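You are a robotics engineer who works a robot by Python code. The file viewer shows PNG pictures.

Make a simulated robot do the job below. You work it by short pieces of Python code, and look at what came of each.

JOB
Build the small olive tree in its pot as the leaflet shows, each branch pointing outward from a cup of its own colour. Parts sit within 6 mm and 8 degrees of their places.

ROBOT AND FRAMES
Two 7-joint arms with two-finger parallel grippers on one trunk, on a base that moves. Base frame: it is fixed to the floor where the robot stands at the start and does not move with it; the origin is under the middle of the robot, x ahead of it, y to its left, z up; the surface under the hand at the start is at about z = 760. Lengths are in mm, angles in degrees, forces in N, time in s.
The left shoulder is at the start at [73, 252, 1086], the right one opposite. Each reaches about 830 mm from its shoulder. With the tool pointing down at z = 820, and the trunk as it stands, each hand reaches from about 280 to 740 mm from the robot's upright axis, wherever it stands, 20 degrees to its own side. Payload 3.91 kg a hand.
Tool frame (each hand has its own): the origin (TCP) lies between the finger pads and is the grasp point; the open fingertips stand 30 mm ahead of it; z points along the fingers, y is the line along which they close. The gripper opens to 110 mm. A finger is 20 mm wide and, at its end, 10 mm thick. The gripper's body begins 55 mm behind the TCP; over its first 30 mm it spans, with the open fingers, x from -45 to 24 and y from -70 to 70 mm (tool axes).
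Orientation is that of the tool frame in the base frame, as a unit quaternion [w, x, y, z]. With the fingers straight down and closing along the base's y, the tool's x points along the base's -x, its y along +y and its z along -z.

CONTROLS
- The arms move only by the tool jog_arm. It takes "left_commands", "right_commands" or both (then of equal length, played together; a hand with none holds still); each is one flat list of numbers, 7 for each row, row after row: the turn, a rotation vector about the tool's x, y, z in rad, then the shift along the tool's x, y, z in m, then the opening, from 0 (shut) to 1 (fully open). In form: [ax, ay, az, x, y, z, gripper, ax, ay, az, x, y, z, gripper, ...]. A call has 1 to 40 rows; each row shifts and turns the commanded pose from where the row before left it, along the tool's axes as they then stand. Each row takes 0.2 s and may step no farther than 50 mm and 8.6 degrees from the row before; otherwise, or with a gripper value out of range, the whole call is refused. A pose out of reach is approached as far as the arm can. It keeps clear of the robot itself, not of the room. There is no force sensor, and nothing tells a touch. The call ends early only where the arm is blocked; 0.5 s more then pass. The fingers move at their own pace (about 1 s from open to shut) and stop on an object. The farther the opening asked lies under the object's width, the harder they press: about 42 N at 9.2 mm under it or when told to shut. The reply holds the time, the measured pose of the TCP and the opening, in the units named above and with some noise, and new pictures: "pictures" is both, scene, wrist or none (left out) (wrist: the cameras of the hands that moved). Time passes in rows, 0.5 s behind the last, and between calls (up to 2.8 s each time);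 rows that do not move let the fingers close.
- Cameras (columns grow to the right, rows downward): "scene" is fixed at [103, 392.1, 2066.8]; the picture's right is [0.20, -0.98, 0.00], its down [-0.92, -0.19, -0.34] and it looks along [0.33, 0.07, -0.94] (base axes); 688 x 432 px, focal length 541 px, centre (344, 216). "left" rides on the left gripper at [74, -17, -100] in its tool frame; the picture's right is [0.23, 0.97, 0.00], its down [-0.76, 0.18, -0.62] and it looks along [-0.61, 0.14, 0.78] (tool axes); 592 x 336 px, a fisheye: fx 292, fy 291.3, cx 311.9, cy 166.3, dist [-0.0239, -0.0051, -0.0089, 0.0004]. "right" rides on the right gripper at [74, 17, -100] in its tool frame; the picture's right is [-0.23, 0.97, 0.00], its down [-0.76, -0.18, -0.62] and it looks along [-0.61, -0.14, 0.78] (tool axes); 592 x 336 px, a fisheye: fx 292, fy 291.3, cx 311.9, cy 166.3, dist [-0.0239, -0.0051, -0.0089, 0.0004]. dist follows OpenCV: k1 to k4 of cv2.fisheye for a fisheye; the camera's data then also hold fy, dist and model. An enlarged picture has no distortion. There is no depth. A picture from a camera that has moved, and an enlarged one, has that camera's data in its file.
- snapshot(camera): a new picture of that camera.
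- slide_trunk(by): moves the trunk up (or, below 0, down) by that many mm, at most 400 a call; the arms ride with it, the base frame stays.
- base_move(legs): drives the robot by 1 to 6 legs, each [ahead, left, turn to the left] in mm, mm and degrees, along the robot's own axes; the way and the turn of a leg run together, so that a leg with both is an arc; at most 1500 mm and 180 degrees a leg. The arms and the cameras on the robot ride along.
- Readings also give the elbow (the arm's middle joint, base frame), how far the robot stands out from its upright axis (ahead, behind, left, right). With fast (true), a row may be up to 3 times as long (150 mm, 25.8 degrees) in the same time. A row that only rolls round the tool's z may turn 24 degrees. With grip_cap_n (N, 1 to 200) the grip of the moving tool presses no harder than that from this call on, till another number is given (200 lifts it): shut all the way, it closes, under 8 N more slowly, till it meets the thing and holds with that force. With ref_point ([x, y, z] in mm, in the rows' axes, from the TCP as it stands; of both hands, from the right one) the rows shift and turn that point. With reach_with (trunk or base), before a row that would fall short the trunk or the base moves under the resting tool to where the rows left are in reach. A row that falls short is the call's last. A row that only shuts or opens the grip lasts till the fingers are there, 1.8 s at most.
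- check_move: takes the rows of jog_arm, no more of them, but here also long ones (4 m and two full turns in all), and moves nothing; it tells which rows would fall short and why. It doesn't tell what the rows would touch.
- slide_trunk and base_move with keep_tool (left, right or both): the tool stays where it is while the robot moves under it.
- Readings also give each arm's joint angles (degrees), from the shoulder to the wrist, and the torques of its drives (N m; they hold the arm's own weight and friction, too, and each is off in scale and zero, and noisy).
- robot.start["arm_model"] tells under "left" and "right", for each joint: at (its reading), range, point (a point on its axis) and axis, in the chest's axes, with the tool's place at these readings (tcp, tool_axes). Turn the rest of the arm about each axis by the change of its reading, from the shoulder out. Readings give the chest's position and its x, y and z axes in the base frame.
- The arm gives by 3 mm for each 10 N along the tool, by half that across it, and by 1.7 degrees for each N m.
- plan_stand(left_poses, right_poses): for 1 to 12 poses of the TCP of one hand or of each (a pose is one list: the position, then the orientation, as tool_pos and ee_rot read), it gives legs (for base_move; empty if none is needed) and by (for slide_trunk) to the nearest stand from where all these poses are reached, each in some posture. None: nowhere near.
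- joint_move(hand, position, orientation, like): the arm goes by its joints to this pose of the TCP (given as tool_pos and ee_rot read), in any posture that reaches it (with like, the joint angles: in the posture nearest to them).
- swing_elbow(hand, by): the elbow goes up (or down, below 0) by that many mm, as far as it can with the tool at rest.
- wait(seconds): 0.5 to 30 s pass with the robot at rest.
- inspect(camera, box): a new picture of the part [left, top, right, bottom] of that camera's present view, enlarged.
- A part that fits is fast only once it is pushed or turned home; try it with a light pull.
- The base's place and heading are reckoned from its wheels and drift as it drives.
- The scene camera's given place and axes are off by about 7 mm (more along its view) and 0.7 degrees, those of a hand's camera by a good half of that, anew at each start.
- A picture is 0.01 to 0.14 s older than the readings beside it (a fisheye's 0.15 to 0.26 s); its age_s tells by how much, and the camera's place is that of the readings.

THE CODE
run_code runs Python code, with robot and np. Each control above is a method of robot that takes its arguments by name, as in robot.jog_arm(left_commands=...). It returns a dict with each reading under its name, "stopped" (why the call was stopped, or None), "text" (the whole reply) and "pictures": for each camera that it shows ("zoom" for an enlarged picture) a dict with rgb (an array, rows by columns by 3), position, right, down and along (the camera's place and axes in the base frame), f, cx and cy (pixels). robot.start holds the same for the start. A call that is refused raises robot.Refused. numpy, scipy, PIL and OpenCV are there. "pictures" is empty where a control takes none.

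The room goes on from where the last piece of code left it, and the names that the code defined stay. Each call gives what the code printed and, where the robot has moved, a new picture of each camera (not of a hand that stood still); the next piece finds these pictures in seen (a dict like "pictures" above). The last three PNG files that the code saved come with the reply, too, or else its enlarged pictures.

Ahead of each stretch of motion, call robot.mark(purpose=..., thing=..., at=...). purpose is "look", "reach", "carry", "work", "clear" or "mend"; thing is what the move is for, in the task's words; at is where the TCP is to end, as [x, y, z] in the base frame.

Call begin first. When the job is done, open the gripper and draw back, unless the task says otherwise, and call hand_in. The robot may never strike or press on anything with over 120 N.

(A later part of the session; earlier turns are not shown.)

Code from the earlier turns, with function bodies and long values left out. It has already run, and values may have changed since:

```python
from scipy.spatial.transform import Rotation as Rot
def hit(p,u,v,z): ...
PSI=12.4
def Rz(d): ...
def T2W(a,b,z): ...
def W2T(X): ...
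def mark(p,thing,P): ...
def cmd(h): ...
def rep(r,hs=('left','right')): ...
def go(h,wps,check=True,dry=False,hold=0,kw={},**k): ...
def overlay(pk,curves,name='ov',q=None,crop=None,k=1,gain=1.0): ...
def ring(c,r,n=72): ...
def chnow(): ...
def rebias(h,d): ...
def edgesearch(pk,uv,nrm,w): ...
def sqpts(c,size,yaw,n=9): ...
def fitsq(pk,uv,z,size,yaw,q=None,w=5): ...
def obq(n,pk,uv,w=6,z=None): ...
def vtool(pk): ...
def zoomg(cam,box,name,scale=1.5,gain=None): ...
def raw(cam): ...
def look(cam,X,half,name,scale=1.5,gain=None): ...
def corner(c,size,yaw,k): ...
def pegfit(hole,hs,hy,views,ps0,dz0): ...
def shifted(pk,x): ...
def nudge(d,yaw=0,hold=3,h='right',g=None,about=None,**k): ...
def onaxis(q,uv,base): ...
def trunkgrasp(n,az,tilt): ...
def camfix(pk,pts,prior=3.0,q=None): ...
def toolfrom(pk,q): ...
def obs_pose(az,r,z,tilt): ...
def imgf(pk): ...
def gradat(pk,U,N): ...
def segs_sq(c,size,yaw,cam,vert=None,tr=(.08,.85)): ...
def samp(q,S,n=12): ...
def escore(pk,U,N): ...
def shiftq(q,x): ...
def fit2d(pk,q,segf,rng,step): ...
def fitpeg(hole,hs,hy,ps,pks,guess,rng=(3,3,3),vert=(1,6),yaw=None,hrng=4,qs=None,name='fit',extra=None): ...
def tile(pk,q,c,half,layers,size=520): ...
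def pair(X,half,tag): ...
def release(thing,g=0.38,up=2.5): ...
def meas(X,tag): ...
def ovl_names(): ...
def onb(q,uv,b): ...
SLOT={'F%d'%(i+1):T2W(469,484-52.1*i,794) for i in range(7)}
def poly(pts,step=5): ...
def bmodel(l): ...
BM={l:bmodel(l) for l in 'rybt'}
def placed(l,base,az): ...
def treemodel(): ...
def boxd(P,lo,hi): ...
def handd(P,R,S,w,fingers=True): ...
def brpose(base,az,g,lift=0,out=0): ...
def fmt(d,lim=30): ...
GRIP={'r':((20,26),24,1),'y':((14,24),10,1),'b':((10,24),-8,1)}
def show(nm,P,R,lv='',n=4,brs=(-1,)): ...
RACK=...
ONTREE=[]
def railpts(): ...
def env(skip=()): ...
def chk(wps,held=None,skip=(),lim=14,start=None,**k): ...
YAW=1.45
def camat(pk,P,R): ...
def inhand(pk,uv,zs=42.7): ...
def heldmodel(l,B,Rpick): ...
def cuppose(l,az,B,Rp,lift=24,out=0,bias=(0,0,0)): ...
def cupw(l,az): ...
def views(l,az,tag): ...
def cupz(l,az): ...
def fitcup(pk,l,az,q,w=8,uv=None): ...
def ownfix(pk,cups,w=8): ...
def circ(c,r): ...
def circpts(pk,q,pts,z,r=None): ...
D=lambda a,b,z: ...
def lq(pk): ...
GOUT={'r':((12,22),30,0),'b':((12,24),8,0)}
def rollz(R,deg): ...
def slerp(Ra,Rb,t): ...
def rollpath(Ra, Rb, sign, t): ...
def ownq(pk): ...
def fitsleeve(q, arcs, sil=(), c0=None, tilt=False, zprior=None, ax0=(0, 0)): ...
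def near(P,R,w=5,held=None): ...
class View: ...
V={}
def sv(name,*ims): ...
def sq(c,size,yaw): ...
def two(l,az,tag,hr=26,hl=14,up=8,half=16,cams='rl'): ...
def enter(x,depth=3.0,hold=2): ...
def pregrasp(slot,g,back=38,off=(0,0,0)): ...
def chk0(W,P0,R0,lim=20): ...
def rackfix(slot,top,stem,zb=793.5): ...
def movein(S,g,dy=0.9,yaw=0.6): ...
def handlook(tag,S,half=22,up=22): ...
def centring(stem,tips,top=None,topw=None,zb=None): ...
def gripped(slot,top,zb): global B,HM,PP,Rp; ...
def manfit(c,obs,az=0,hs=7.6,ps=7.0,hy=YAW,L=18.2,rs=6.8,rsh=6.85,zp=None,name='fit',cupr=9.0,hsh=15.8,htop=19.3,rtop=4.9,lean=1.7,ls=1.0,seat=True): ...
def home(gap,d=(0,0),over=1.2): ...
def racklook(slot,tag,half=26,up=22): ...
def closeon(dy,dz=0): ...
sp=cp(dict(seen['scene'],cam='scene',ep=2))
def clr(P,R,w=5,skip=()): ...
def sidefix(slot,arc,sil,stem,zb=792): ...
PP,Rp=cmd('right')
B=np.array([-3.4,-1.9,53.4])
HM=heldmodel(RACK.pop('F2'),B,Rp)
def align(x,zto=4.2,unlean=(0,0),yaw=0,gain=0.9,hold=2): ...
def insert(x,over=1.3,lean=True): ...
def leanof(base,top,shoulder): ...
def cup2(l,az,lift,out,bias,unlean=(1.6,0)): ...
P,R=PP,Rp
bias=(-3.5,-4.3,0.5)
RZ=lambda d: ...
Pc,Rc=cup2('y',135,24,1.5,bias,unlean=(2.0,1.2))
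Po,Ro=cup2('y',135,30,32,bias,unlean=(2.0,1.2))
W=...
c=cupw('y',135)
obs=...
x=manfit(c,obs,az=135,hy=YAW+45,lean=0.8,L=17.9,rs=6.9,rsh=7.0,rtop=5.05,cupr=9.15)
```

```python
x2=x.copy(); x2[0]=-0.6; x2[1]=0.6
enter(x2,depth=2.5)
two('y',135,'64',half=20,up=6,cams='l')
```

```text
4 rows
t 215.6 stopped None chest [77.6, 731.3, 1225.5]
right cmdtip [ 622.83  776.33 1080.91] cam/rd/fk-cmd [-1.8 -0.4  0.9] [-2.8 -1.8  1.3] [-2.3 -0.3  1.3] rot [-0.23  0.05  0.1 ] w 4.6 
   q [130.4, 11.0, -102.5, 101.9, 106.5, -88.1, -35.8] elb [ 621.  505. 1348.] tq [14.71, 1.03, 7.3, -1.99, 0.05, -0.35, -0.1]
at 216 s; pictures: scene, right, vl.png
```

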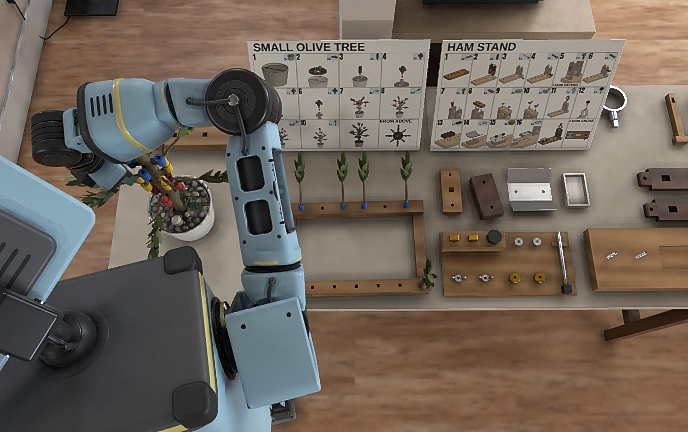

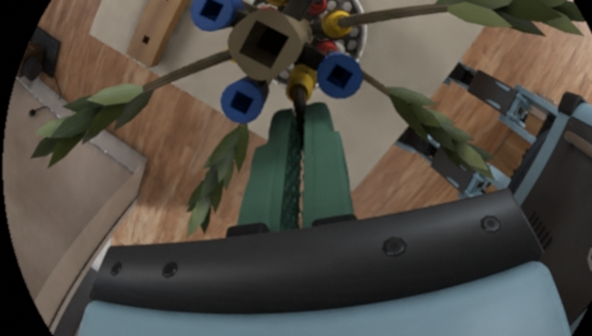

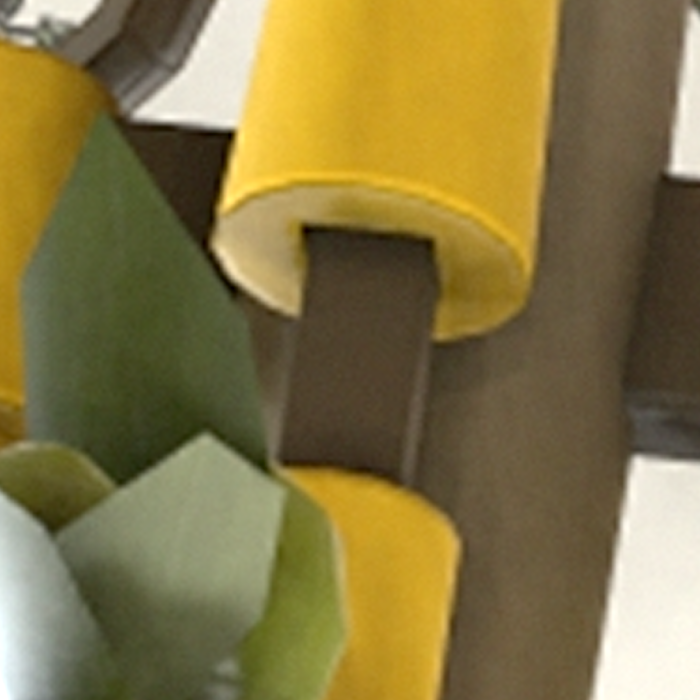

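```python
two('y',135,'65',hr=38,half=18,up=13)
```

```text
at 216 s; pictures: vr.png, vl.png
```

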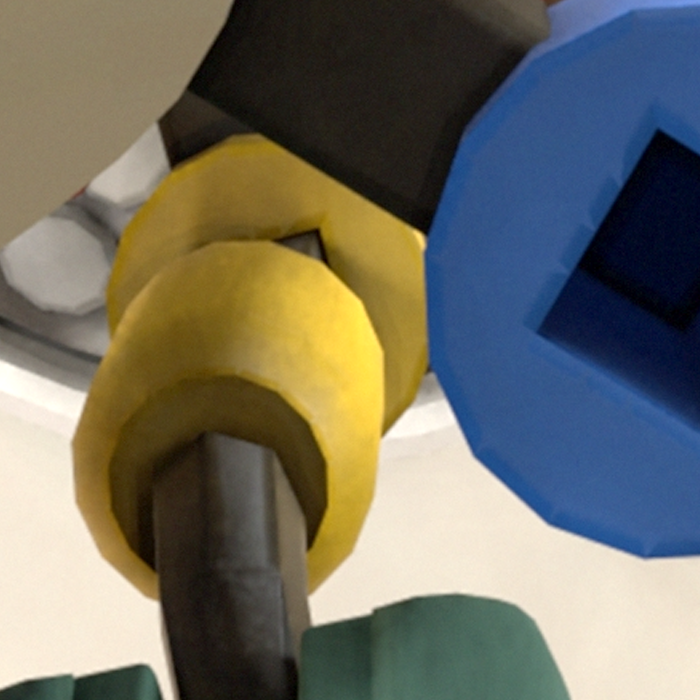

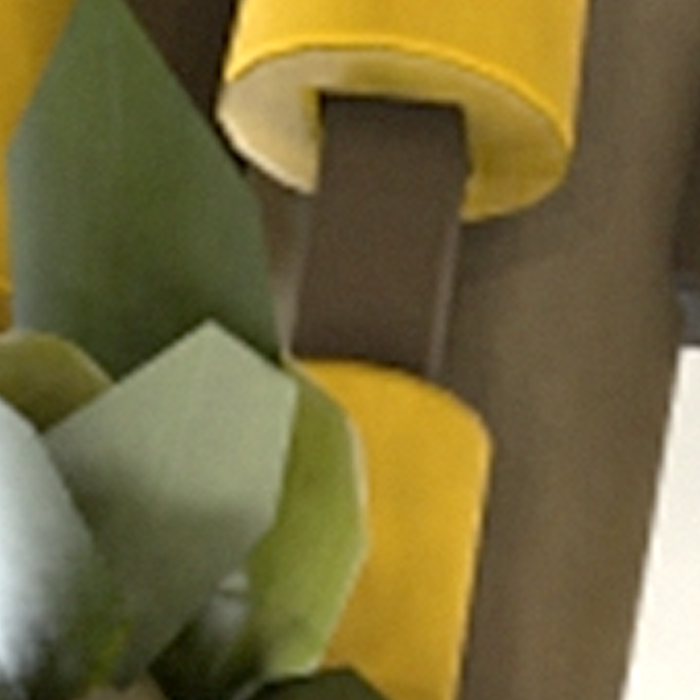

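```python
P,R=cmd('right')
go('right',[(P+D(-0.5,-0.7,-3),R,0,2),(P+D(-0.5,-1.0,-17.5),R,0)],hold=2,vmax=10,acc=6)
two('y',135,'66',half=22,up=4,cams='l')
```

```text
6 rows
t 216.9 stopped None chest [77.4, 731.4, 1225.5]
right cmdtip [ 622.33  775.33 1063.41] cam/rd/fk-cmd [-1.9 -1.1  0.8] [-1.5 -1.8  1.3] [-2.5 -1.9  1.6] rot [-0.14 -0.06  0.19] w 4.6 
   q [128.8, 11.3, -103.5, 103.2, 104.6, -86.8, -34.7] elb [ 625.  503. 1339.] tq [13.95, 1.47, 6.59, -1.95, 0.19, -0.53, -0.02]
at 217 s; pictures: scene, right, vl.png
```

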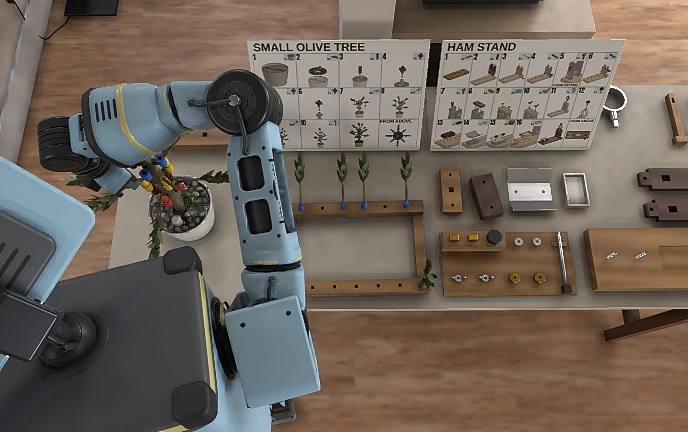

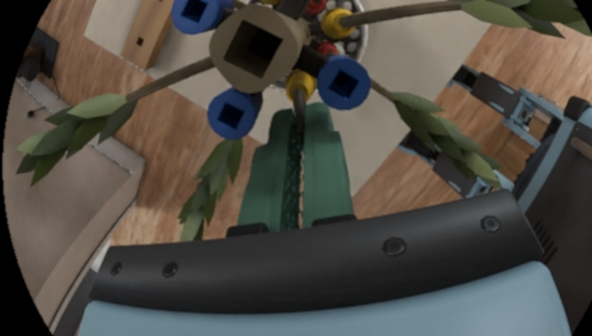

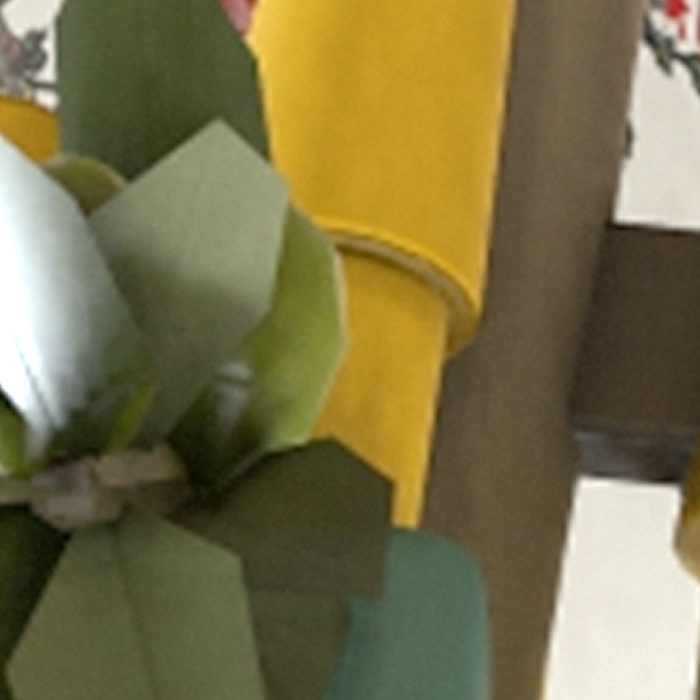

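```python
ONTREE.append(('y',135))
print(BM['b'][BM['b'][:,4]==0][:30:2,:3].round(0).tolist()); print(BM['b'][BM['b'][:,4]>0][::6,:3].round(0).tolist())
keep=list(ONTREE)
for az,g,s in ((270,GOUT['b'],'B1'),(0,GRIP['b'],'B3'),(90,GRIP['b'],'B4'),(180,GRIP['b'],'B6')):
    print('---',az,g)
    for s_ in ('B1','B3','B4','B6'):
        Pg,Rg=brpose(SLOT[s_],0.6,g); print(' ',s_,clr(Pg,Rg,16),end=' ')
        if s_==s or az==270: show(s_,Pg,Rg,n=2)
        else: print()
    Pg,Rg=brpose(cupw('b',az),az+YAW,g,lift=25); Pq,Rq=brpose(cupw('b',az),az+YAW,g,lift=0); print(' ',az,clr(Pg,Rg),clr(Pq,Rq),end=' '); show(az,Pg,Rg,n=3)
    ONTREE.append(('b',az))
ONTREE[:]=keep
```

```text
[[0.0, 0.0, 19.0], [4.0, 0.0, 27.0], [13.0, 0.0, 30.0], [21.0, 0.0, 33.0], [29.0, 0.0, 36.0], [37.0, 0.0, 39.0], [45.0, 0.0, 43.0], [51.0, 0.0, 49.0], [57.0, 0.0, 55.0], [63.0, 0.0, 61.0], [69.0, 0.0, 67.0], [76.0, 0.0, 74.0], [0.0, 0.0, 6.0], [0.0, 0.0, 14.0], [0.0, 0.0, -8.0]]
[[47.0, -0.0, 44.0], [54.0, -6.0, 62.0], [62.0, -11.0, 81.0], [61.0, -2.0, 65.0], [64.0, -7.0, 84.0], [67.0, -13.0, 104.0], [81.0, -4.0, 79.0], [93.0, -9.0, 93.0], [72.0, -0.0, 70.0], [92.0, -6.0, 77.0], [111.0, -13.0, 84.0], [61.0, -4.0, 45.0], [81.0, -11.0, 46.0]]
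--- 270 ((12, 24), 8, 0)
  B1 {'bodyL': 16, 'wristL': 20, 'fing': 4, 'fingL': 20} B1 wrist [ 709.  459. 1034.]
    mg  1 [  31   37  -15  106   46 -114 -142] [456 298 965] clear 234
    mg  1 [ 121   52 -145  106   97  -49 -122] [ 589  274 1250] clear 234
  B3 {'bodyL': 15, 'fing': 4, 'fingL': 20} B3 wrist [ 709.  355. 1034.]
    mg  3 [  22   43    0  102   48 -112 -157] [422 256 979] clear 336
    mg  0 [ 123   67 -146  102   95  -55 -138] [ 529  207 1236] clear 336
  B4 {'bodyL': 16, 'fing': 4, 'fingL': 20} B4 wrist [ 709.  303. 1034.]
    mg 13 [  18   56   -3   98   59 -101 -157] [ 416  206 1030] clear 388
    mg  6 [ 120   75 -141   98   93  -59 -147] [ 496  182 1222] clear 388
  B6 {'bodyL': 16, 'fing': 4, 'fingL': 20} B6 wrist [ 709.  199. 1034.]
    mg  2 [  10   68   -1   86   69  -90 -170] [ 407  169 1089] clear 491
    mg  5 [ 121   83 -141   86   97  -62 -167] [ 460  162 1212] clear 491
  270 {} {'fing': 21} 270 wrist [ 652.  672. 1376.]
    mg  0 [ 101   27  -55  108   95 -115    3] [ 645  414 1206] clear 197
    mg 32 [136  34 -99 108 116 -83  -6] [ 603  367 1358] clear 210
    mg  1 [ 168   17 -142  108  151  -56  -32] [ 502  429 1494] clear 210
--- 0 ((10, 24), -8, 1)
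  B1 {'bumpL': 24, 'wristL': 8, 'fing': 5} 
  B3 {'bumpL': 24, 'fing': 5} B3 wrist [ 647.  358. 1034.]
    mg 28 [  7  57  -2 115  50 -87  36] [ 385  194 1033] clear 329
    mg  7 [ 119   79 -140  115   66  -51   59] [ 479  172 1215] clear 329
  B4 {'bumpL': 24, 'fing': 5} 
  B6 {'bumpL': 24, 'fing': 5} 
  0 {} {'bodyL': 24, 'fing': 18} 0 wrist [ 660.  745. 1376.]
    mg  2 [ 110   19  -68   96   88 -113   89] [ 647  462 1253] clear 178
    mg 26 [ 143   20 -111   96  116  -80   82] [ 592  446 1406] clear 200
    mg  0 [ 168    0 -146   96  155  -56   56] [ 485  524 1500] clear 200
--- 90 ((10, 24), -8, 1)
  B1 {'bumpL': 24, 'wristL': 8, 'fing': 5} 
  B3 {'bumpL': 24, 'fing': 5} 
  B4 {'bumpL': 24, 'fing': 5} B4 wrist [ 647.  305. 1034.]
    mg 32 [  2  81 -13 111  65 -62  41] [ 410  149 1156] clear 382
    mg 29 [ 100   87 -118  111   69  -53   46] [ 436  152 1200] clear 382
  B6 {'bumpL': 24, 'fing': 5} 
  90 {} {'bodyL': 24, 'fing': 18} 90 wrist [ 650.  752. 1376.]
    mg  0 [ 102   14  -57   97   89 -114    4] [ 648  490 1212] clear 156
    mg 32 [ 138   20 -102   97  120  -78   -5] [ 607  446 1380] clear 200
    mg  0 [ 167    2 -142   97  164  -55  -36] [ 492  516 1497] clear 200
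--- 180 ((10, 24), -8, 1)
  B1 {'bumpL': 24, 'wristL': 8, 'fing': 5} 
  B3 {'bumpL': 24, 'fing': 5} 
  B4 {'bumpL': 24, 'fing': 5} 
  B6 {'bumpL': 24, 'fing': 5} B6 wrist [ 647.  201. 1034.]
    mg 13 [ 118   96 -134   99   80  -51   22] [ 392  138 1196] clear 486
    mg 44 [  5  98 -31  99  88 -39  24] [ 428  149 1246] clear 486
  180 {} {'bodyL': 21, 'fing': 19} 180 wrist [ 643.  742. 1376.]
    mg  0 [ 107   18  -64  100  105 -115  -80] [ 649  465 1238] clear 174
    mg 28 [ 138   22 -102  100  127  -87  -94] [ 605  435 1383] clear 200
    mg  2 [ 167    5 -140  100  162  -66 -123] [ 498  498 1497] clear 200
at 217 s; pictures: none, as the robot has not moved
```

```python
P0,R0=cmd('right')
biasF=np.array([-2.0,-3.0,2.0])
Pa,Rg=pregrasp('B1',GOUT['b'],off=(1.5,2.5,0))
W=[(P0-70*R0[:,2]+D(0,0,20),R0,0.17,30),
   (T2W(615,735,1215),slerp(R0,Rg,0.15),0.2,50),
   (T2W(660,490,1170),slerp(R0,Rg,0.85),0.2,70),
   (Pa-130*Rg[:,2]+D(-18,-14,0),Rg,0.2,70),
   (Pa,Rg,0.2)]
chk0(W,P0,R0,28)
go('right',W,dry=True)
```

```text
21 rows; near: 0[fing:0 fingL:23] 1[fing:7 fingL:24] 2[fing:15] 15[bodyL:22] 16[bodyL:16] 17[bodyL:16] 18[bodyL:16 fingL:21] 19[bodyL:17 fing:22 fingL:17] 20[bodyL:23 wristL:27 fing:17 fingL:16]
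21 rows; CHECK: every row is in reach
at 217 s; pictures: scene
```

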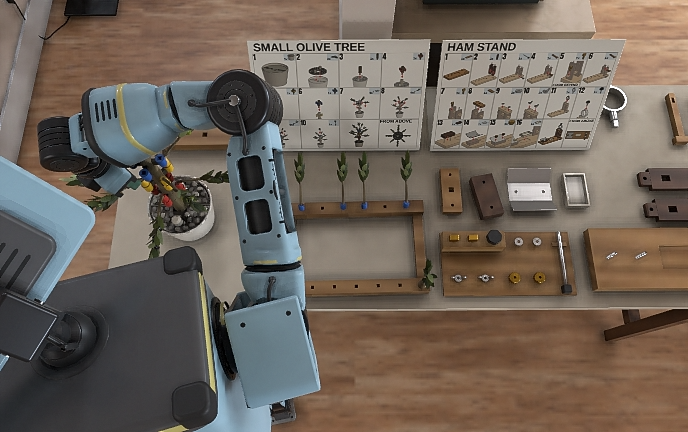

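```python
print([W2T(hit(sp,253,176,z)).round(0) for z in (1010,1030)])
release('yellow branch 4',0.15,1.0)
mark('reach','blue branch 1',Pa)
go('right',W,hold=2)
racklook('B1','67',half=30,up=16)
look('left',cupw('y',135)+[0,0,0],75,'l67',1.2)
```

```text
[array([ 657.,  546., 1010.]), array([ 648.,  543., 1030.])]
None 16.0
23 rows
t 222.3 stopped None chest [77.9, 731.5, 1225.0]
right cmdtip [687.59 464.68 852.14] cam/rd/fk-cmd [-2.5 -4.2  0.4] [-0.3 -3.5  0.7] [-1.1 -3.3  0.5] rot [-0.57 -0.09  0.19] w 22.2 
   q [99.2, 63.3, -107.2, 107.2, 86.3, -73.2, -122.2] elb [ 554.  232. 1189.] tq [11.53, 1.44, 7.56, 0.66, 0.28, -0.33, 0.0]
at 222 s; pictures: scene, right, vr.png, l67.png
```

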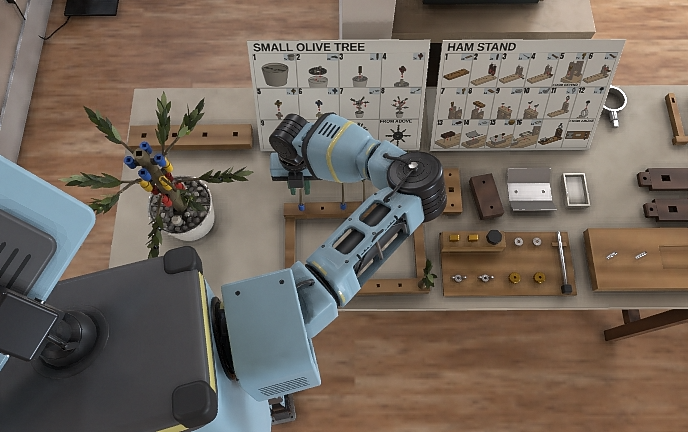

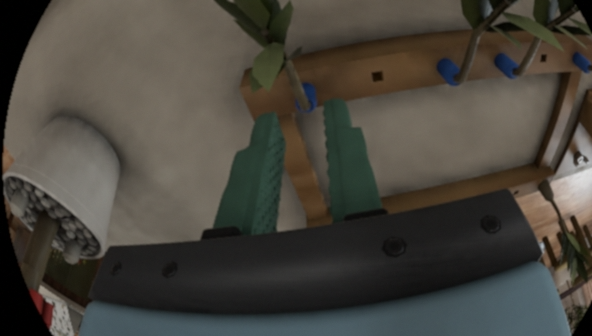

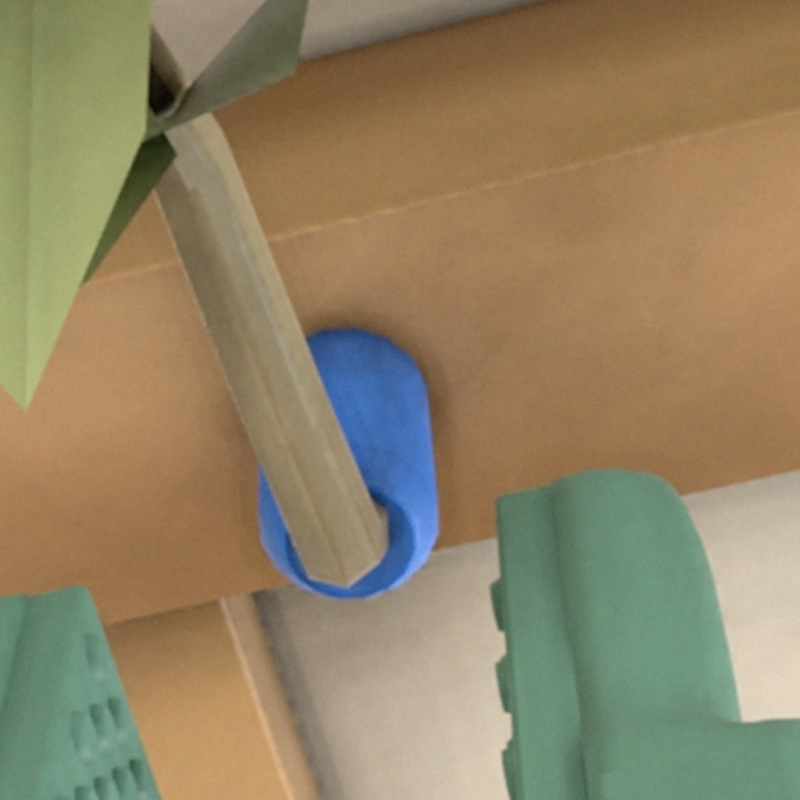

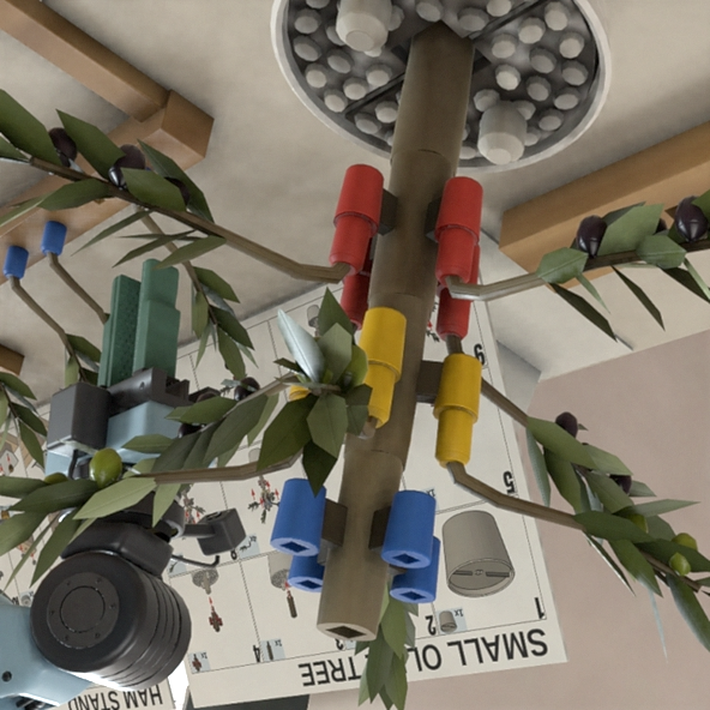

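```python
S=sidefix('B1',[(308,337),(330,329),(355,328),(385,338),(412,358),(427,385)],[(432,430),(439,510),(260,500)],[(205,180,40),(265,350,35.5),(325,500,30)],zb=793)
```

```text
sleeve [3.3  7.92 0.46] [-0.04  0.05  0.06 -0.09 -0.06  0.    0.13  0.18  0.24  0.17]
 stem [40.7 -0.3 40. ]
 stem [26.5 -0.2 35.5]
 stem [10.9 -0.5 30. ]
B [-9.06 -3.93 89.53]
at 222 s; pictures: none, as the robot has not moved
```

```python
S=SLOT['B1']+D(2.8,7.4,-1.0)
movein(S,GOUT['b'],dy=0)
handlook('68',S,up=14)
```

```text
5 rows
t 223.7 stopped None chest [77.9, 731.5, 1225.0]
right cmdtip [681.63 464.62 815.51] cam/rd/fk-cmd [-1.4 -3.2  0.3] [-1.9 -3.   1.3] [-2.1 -2.1  1.5] rot [-0.6  -0.01  0.09] w 16.5 
   q [94.9, 61.8, -108.1, 105.4, 83.5, -69.0, -121.7] elb [ 556.  237. 1172.] tq [12.0, 2.01, 7.16, 0.86, 0.26, -0.36, 0.02]
at 224 s; pictures: scene, right, vr.png
```

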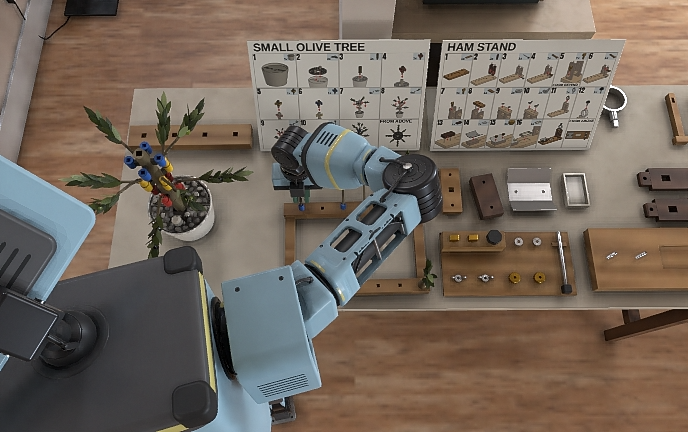

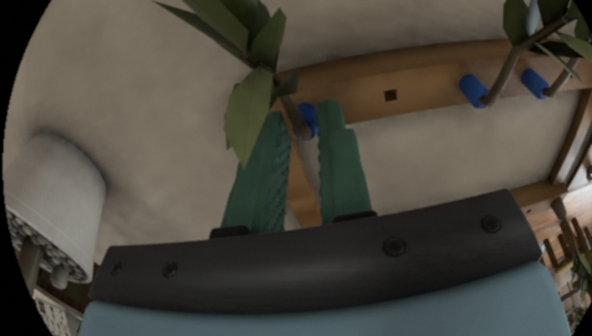

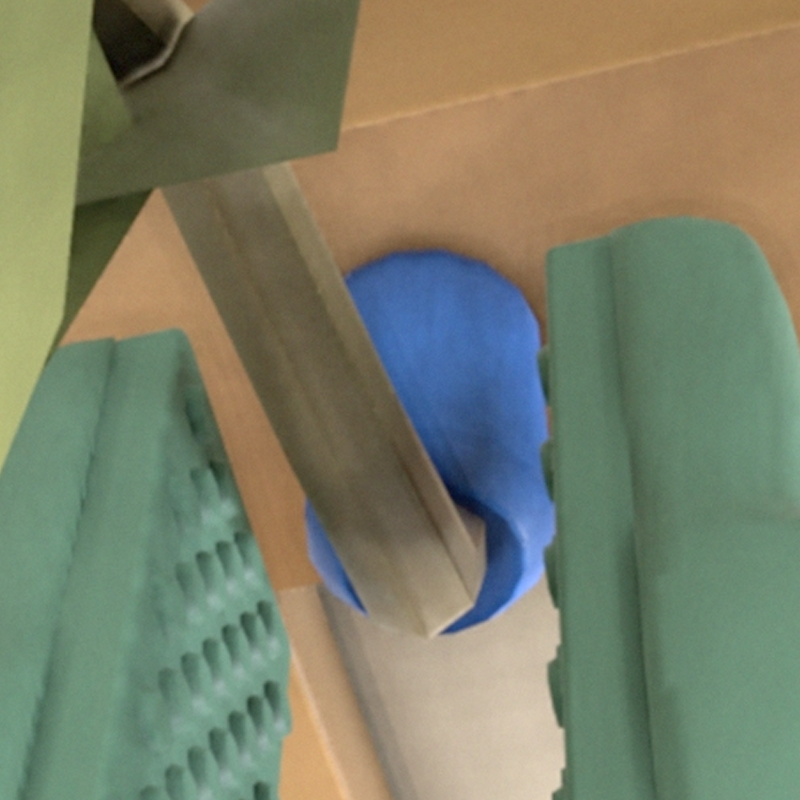

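```python
S=sidefix('B1',[(346,278),(380,257),(420,249),(460,254),(495,269),(524,295),(539,325)],[(543,400),(306,520)],[(235,190,39),(310,360,35),(385,520,30.5)],zb=792.8)
dy=centring([(310,360,35),(385,520,30.5),(418,590,27.5)],[(182,329),(548,251)],zb=S[2])
P,R=cmd('right'); Bpre=R.T@(S-P)
closeon(dy)
handlook('69',S,up=14)
```

```text
sleeve [ 4.58  7.22 -0.22] [-0.09  0.02  0.03 -0.01 -0.01  0.03  0.09  0.03  0.18  0.11]
 stem [37.  -0.1 39. ]
 stem [25.2 -0.  35. ]
 stem [11.9 -0.2 30.5]
B [-6.89 -3.2  52.92]
tips [[  8.7 -11.6  30. ]
 [  8.6   7.3  30. ]] centre -2.14
 stem [13.2 -2.9 14.7]
 stem [ 0.7 -2.8 21.1]
 stem [-6.2 -3.  25. ]
stem - centre -0.76
t 224.5 stopped None chest [77.9, 731.4, 1225.0]
right cmdtip [681.62 465.38 815.51] cam/rd/fk-cmd [-1.5 -4.1  2. ] [-2.8 -2.6  2.6] [-1.8 -2.5  2.7] rot [-0.58  0.01  0.18] w 4.5 
   q [95.0, 61.8, -108.0, 105.5, 83.5, -69.2, -121.5] elb [ 558.  235. 1175.] tq [12.1, 1.67, 7.42, 0.81, 0.2, -0.4, -0.09]
at 225 s; pictures: scene, right, vr.png
```

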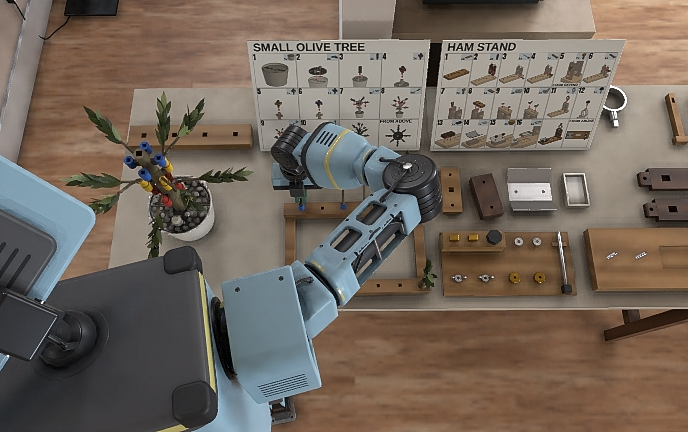

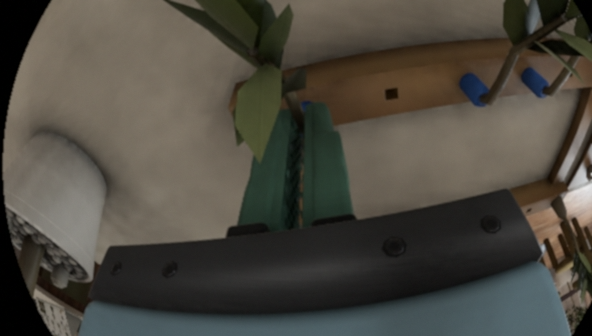

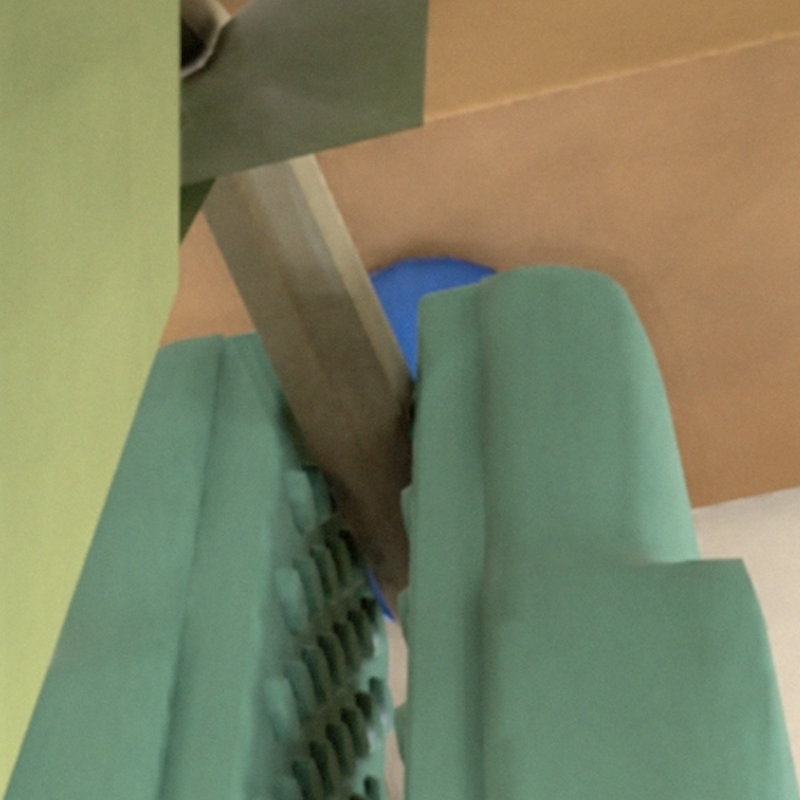

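```python
PP,Rp=cmd('right'); B=np.array([-7.2,-2.1,53.6]); HM=heldmodel(RACK.pop('B1'),B,Rp)
P,R=PP,Rp
bias=(-3,0.8,0)
Pc,Rc=cup2('b',270,24,1.0,bias,unlean=(2.0,-1.3))
Po,Ro=cup2('b',270,32,35,bias,unlean=(2.0,-1.3))
print(W2T(Pc),W2T(Po))
RZ=lambda d: Rz(d)@Rp
W=[(P+[0,0,34],R,0,12),(P+D(0,-12,190),RZ(-20),0,60),(T2W(660,490,1190),RZ(-58),0,90),(Po+D(0,-30,6),Rc,0,30),(Pc,Rc,0)]
chk(W,held=HM,lim=30)
```

```text
[ 654.8   699.61 1186.74] [ 655.66  665.62 1194.74]
19 rows; near: 0[bodyL:29 wristL:15 fing:28 held:-8] 1[bodyL:23 wristL:19 held:0] 2[bodyL:14 wristL:29 held:24] 3[bodyL:15] 4[bodyL:17] 16[held:14] 17[held:4] 18[held:3]
every row is in reach
at 225 s; pictures: scene
```

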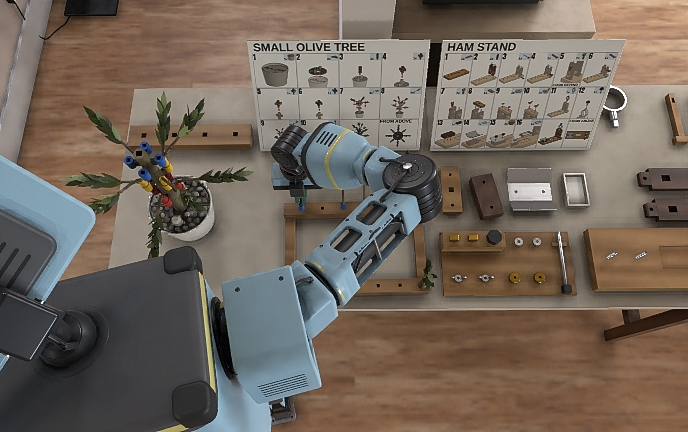

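```python
mark('carry','blue branch 1',Pc)
go('right',W,hold=3)
two('b',270,'70',hr=32,half=17,up=8)
```

```text
22 rows
t 229.0 stopped None chest [79.3, 731.4, 1222.5]
right cmdtip [ 654.04  702.73 1156.92] cam/rd/fk-cmd [-1.5  0.1 -0.3] [-1.2 -1.2  0.2] [-1.  -1.   0.9] rot [-0.32  0.03  0.12] w 4.5 
   q [132.4, 33.3, -93.6, 105.6, 115.1, -88.7, -4.6] elb [ 612.  376. 1343.] tq [14.75, -0.26, 7.75, -2.94, 0.26, -0.13, -0.07]
at 229 s; pictures: scene, right, vr.png, vl.png
```

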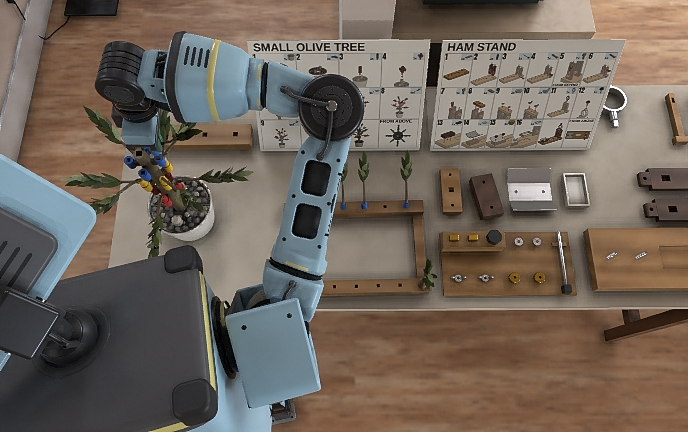

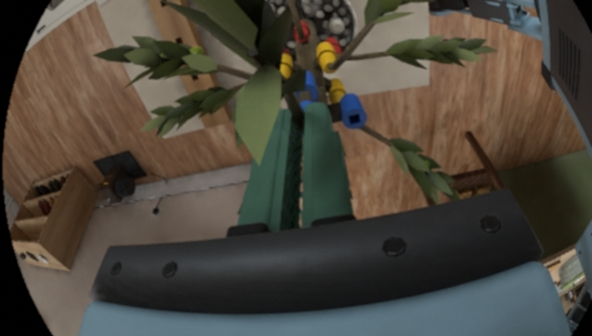

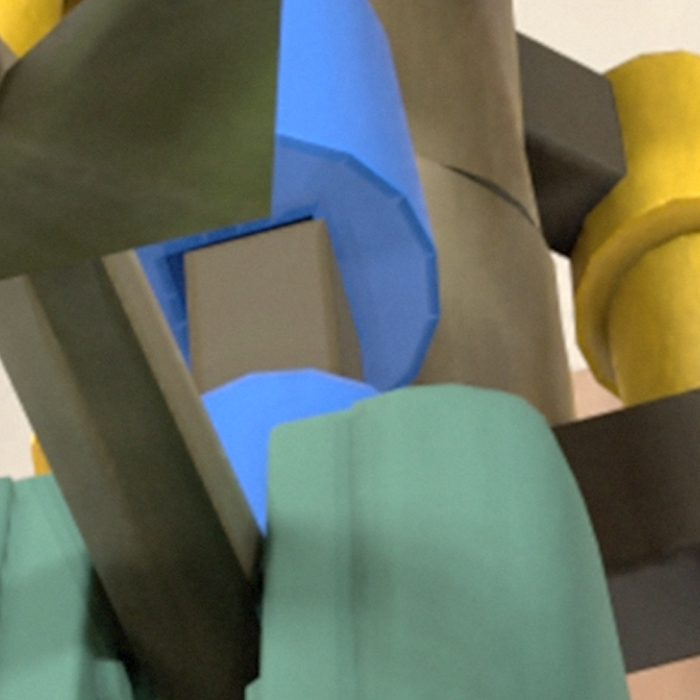

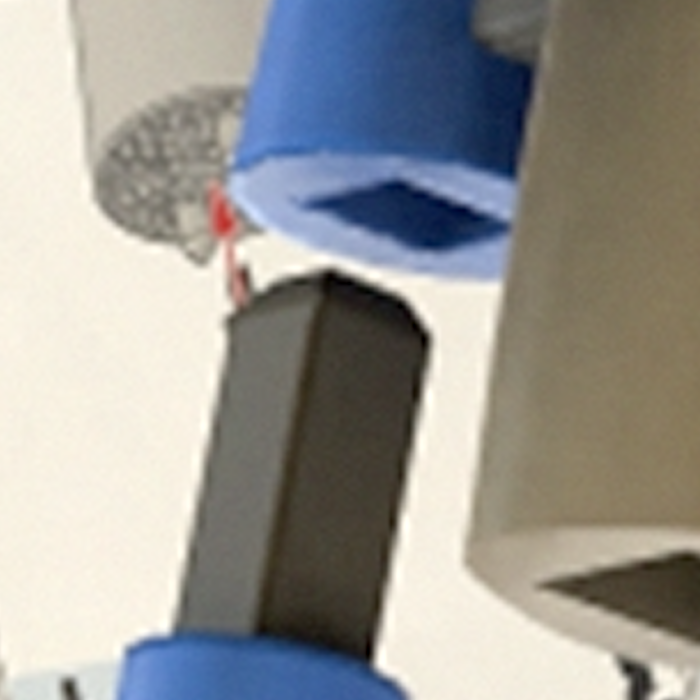

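```python
c=cupw('b',270)
obs={'r':dict(hole=[(166,255),(313,215)],cup=[(280,135),(350,153),(405,197),(437,255),(440,315),(415,380)],sil=[(188,290),(192,370),(345,300),(362,375)],tip=[(185,254),(323,220)],arc=[(203,394),(255,373),(310,368),(350,378),(377,390)]),
 'l':dict(hole=[(302,207),(398,178),(515,226),(425,252)],sil=[(224,350),(175,625),(428,370),(373,650)],ridge=[(317,320),(259,625)],tip=[(228,324),(320,296),(433,347)],arc=[(124,650),(160,636),(220,633),(290,641),(360,660),(400,688)])}
x=manfit(c,obs,az=270,lean=0.3,L=17.9,rs=6.9,rsh=7.0,rtop=5.05,cupr=9.15)
```

```text
chamfer top - hole (a,b,z) [-1.16 -3.4   5.82] sd [0.1  0.17 0.21] lean a,b [-0.7  0.3] yaw 0.1 L 17.9 r top/base/sh/cup [5.05 6.93 7.   9.15] cost 14.4 gap to seat 23.7
  r camera off [-4.4 -0.6 -0.6]
  l camera off [-1.6 -1.  -0.7]
at 229 s; pictures: fit.png
```

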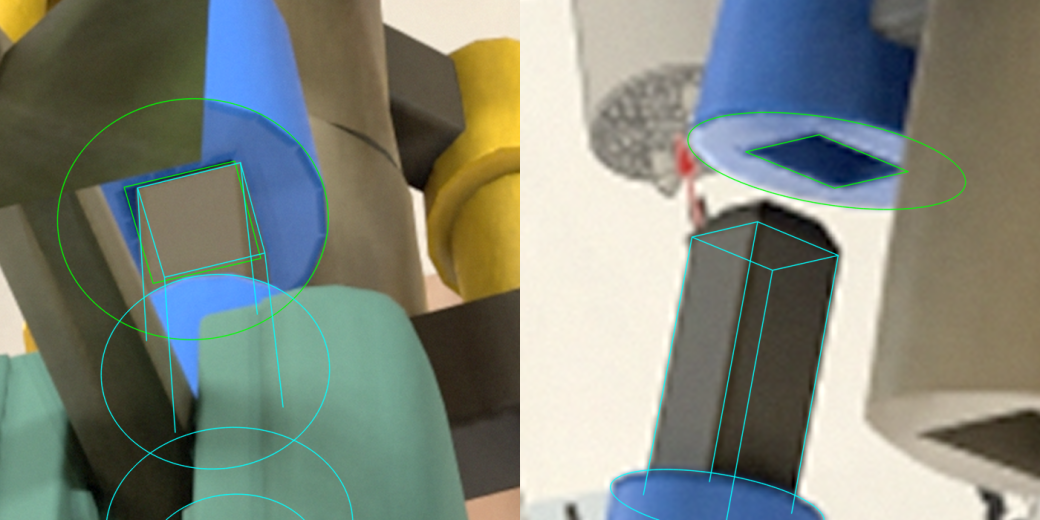

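```python
x2=x.copy(); x2[0]=-1.4; x2[1]=-2.7
align(x2,zto=4.3,gain=1.0)
two('b',270,'71',hr=32,half=17,up=8)
```

```text
3 rows
t 229.7 stopped None chest [79.4, 731.4, 1222.5]
right cmdtip [ 655.44  705.43 1155.39] cam/rd/fk-cmd [-1.4  1.1 -0.3] [-1.6  0.4 -0. ] [-1.4 -0.7  0.3] rot [-0.33 -0.04  0.16] w 4.5 
   q [132.1, 32.8, -93.7, 105.2, 114.9, -88.5, -4.6] elb [ 615.  379. 1339.] tq [14.13, -0.77, 7.94, -2.42, 0.18, -0.17, -0.04]
at 230 s; pictures: scene, right, vr.png, vl.png
```

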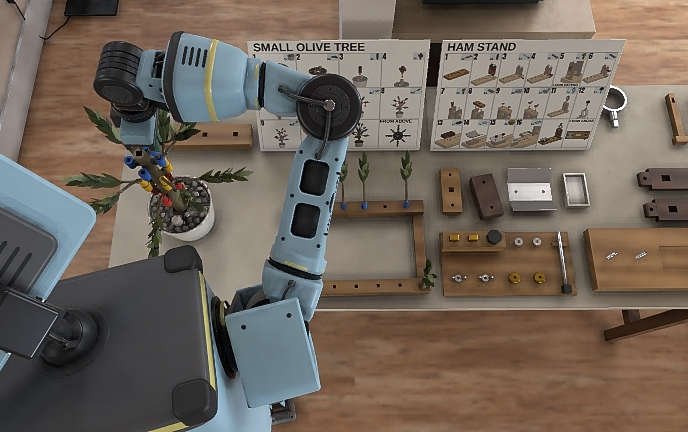

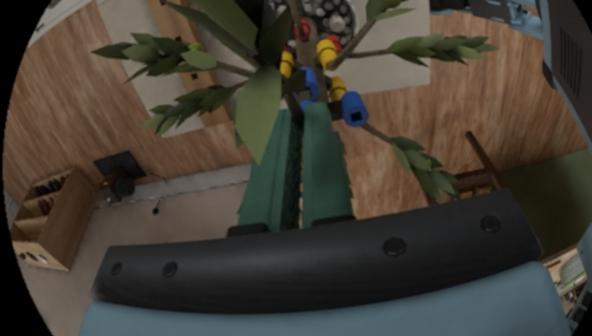

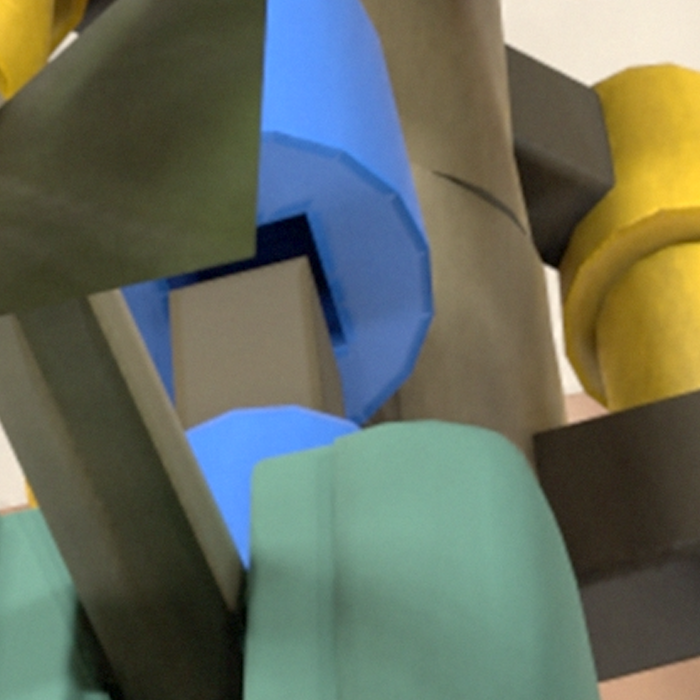

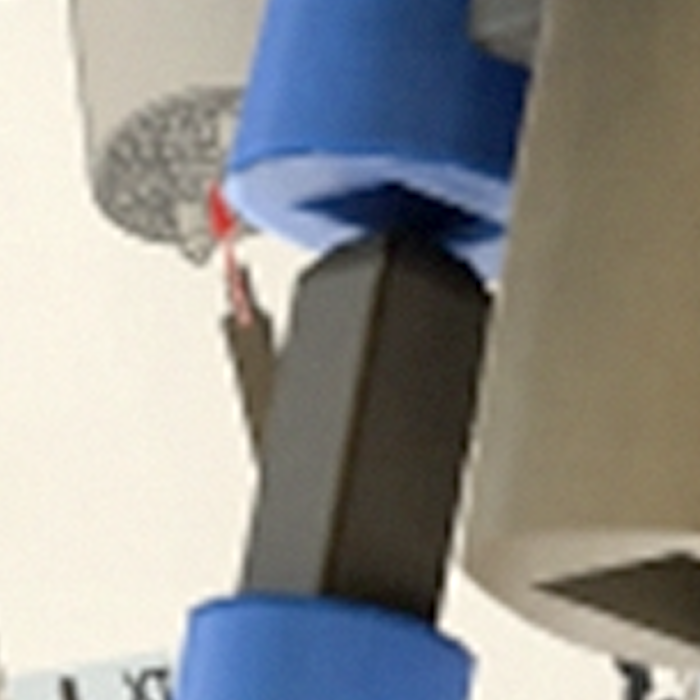

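```python
obs={'r':dict(hole=[(305,212),(346,344)],cup=[(272,131),(340,150),(396,193),(429,251),(433,314),(408,378)],sil=[(171,325),(176,408),(330,340),(346,412)],tip=[(168,292),(307,257)],arc=[(187,431),(238,409),(295,405),(335,415),(360,427)]),
 'l':dict(hole=[(297,209),(394,180),(510,228)],sil=[(292,310),(241,590),(489,325),(438,612)],ridge=[(383,285),(324,590)],tip=[(297,283),(387,258),(495,305)],arc=[(190,612),(226,598),(285,594),(355,602),(425,622),(465,648)])}
x=manfit(c,obs,az=270,lean=0.3,L=17.9,rs=6.9,rsh=7.0,rtop=5.05,cupr=9.15)
```

```text
chamfer top - hole (a,b,z) [ 0.14 -0.09  3.67] sd [0.11 0.15 0.21] lean a,b [-0.8  0.4] yaw 0.8 L 18.0 r top/base/sh/cup [5.05 6.92 7.   9.03] cost 11.3 gap to seat 21.6
  r camera off [-4.6 -0.3 -0.5]
  l camera off [-1.4 -0.8 -0.9]
at 230 s; pictures: fit.png
```

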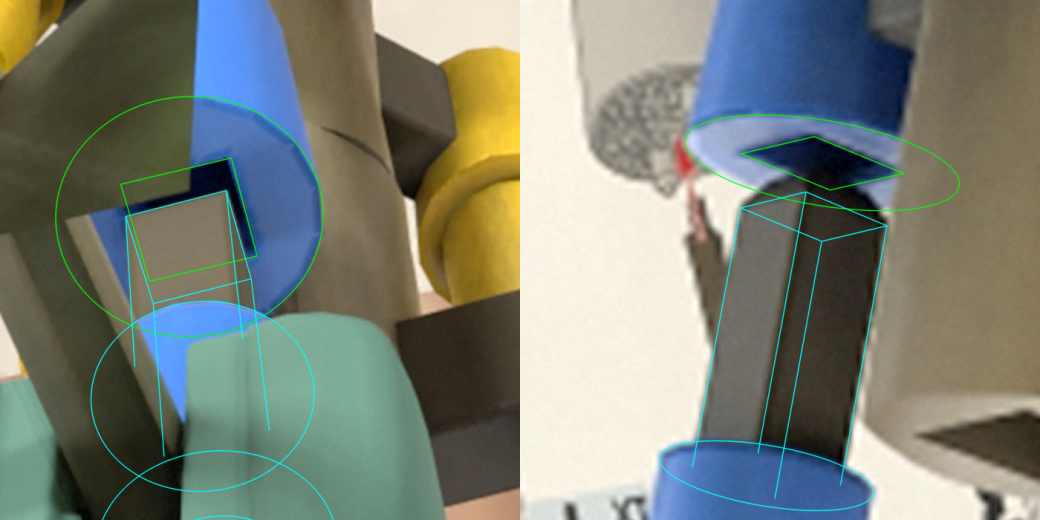

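```python
insert(x,over=1.2)
two('b',270,'72',half=22,up=4,cams='l')
```

```text
7 rows
t 231.2 stopped None chest [77.4, 730.8, 1226.1]
right cmdtip [ 655.42  705.46 1132.56] cam/rd/fk-cmd [-2.8 -1.5  0.4] [-0.8 -1.3  0.7] [-3.1 -0.8  1. ] rot [-0.27  0.09  0.19] w 4.5 
   q [128.9, 33.4, -94.7, 107.3, 112.1, -86.2, -3.8] elb [ 617.  379. 1331.] tq [13.58, -0.45, 6.96, -2.32, 0.19, -0.25, 0.04]
at 231 s; pictures: scene, right, vl.png
```

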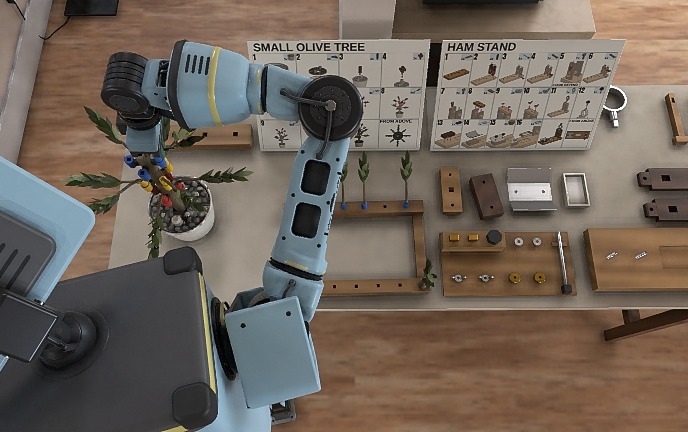

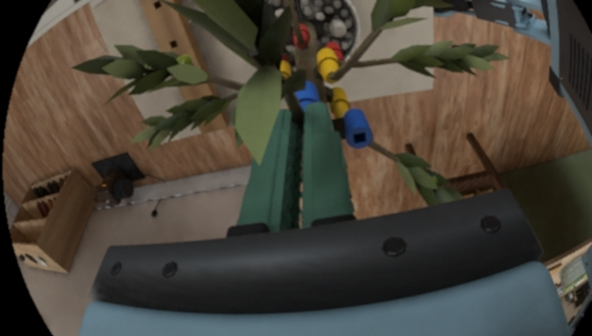

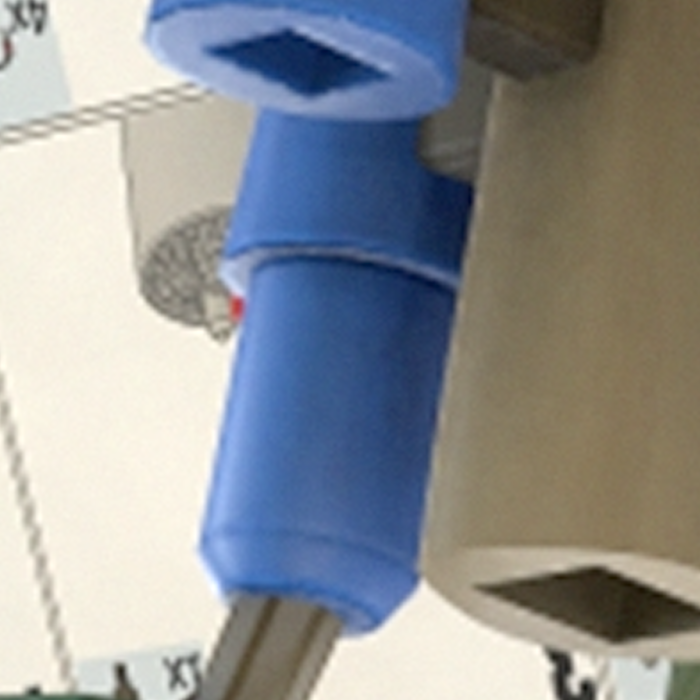

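```python
ONTREE.append(('b',270))
P0,R0=cmd('right')
biasF=np.array([-2.5,-3.0,2.0])
Pa,Rg=pregrasp('B3',GRIP['b'],off=(1.0,1.5,0))
W=[(P0-75*R0[:,2]+D(0,4,20),R0,0.17,35),
   (T2W(700,620,1255),slerp(R0,Rg,0.25),0.2,60),
   (T2W(675,420,1130),slerp(R0,Rg,0.8),0.2,90),
   (Pa-90*Rg[:,2]+D(0,0,0),Rg,0.2,70),
   (Pa,Rg,0.2)]
chk0(W,P0,R0,28)
go('right',W,dry=True)
```

```text
22 rows; near: 0[bodyL:23 fing:1 fingL:24] 1[fing:10 fingL:25] 4[fingL:11] 5[fingL:9] 6[fingL:4] 7[fingL:11] 8[fingL:22] 21[fing:24]
22 rows; CHECK: every row is in reach
at 231 s; pictures: scene
```

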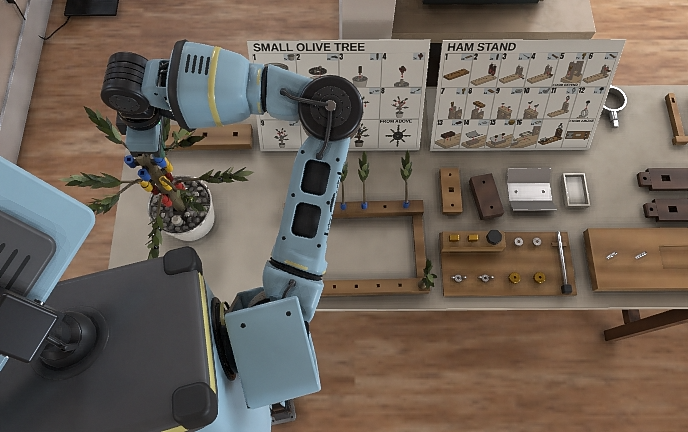

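```python
W=[(P0-70*R0[:,2]+D(12,8,15),R0,0.17,35),
   (T2W(728,660,1255),slerp(R0,Rg,0.22),0.2,50),
   (T2W(690,430,1140),slerp(R0,Rg,0.8),0.2,90),
   (Pa-90*Rg[:,2]+D(0,0,0),Rg,0.2,70),
   (Pa,Rg,0.2)]
W[0]=(P0-22*R0[:,2],R0,0.17,10); W.insert(1,(P0-70*R0[:,2]+D(20,8,10),slerp(R0,Rg,0.05),0.17,30))
chk0(W,P0,R0,28)
go('right',W,dry=True)
```

```text
21 rows; near: 0[bodyL:23 fing:1 fingL:23] 1[fing:7 fingL:24] 6[fingL:26] 7[fingL:27] 20[fing:24]
21 rows; CHECK: every row is in reach
at 231 s; pictures: scene
```

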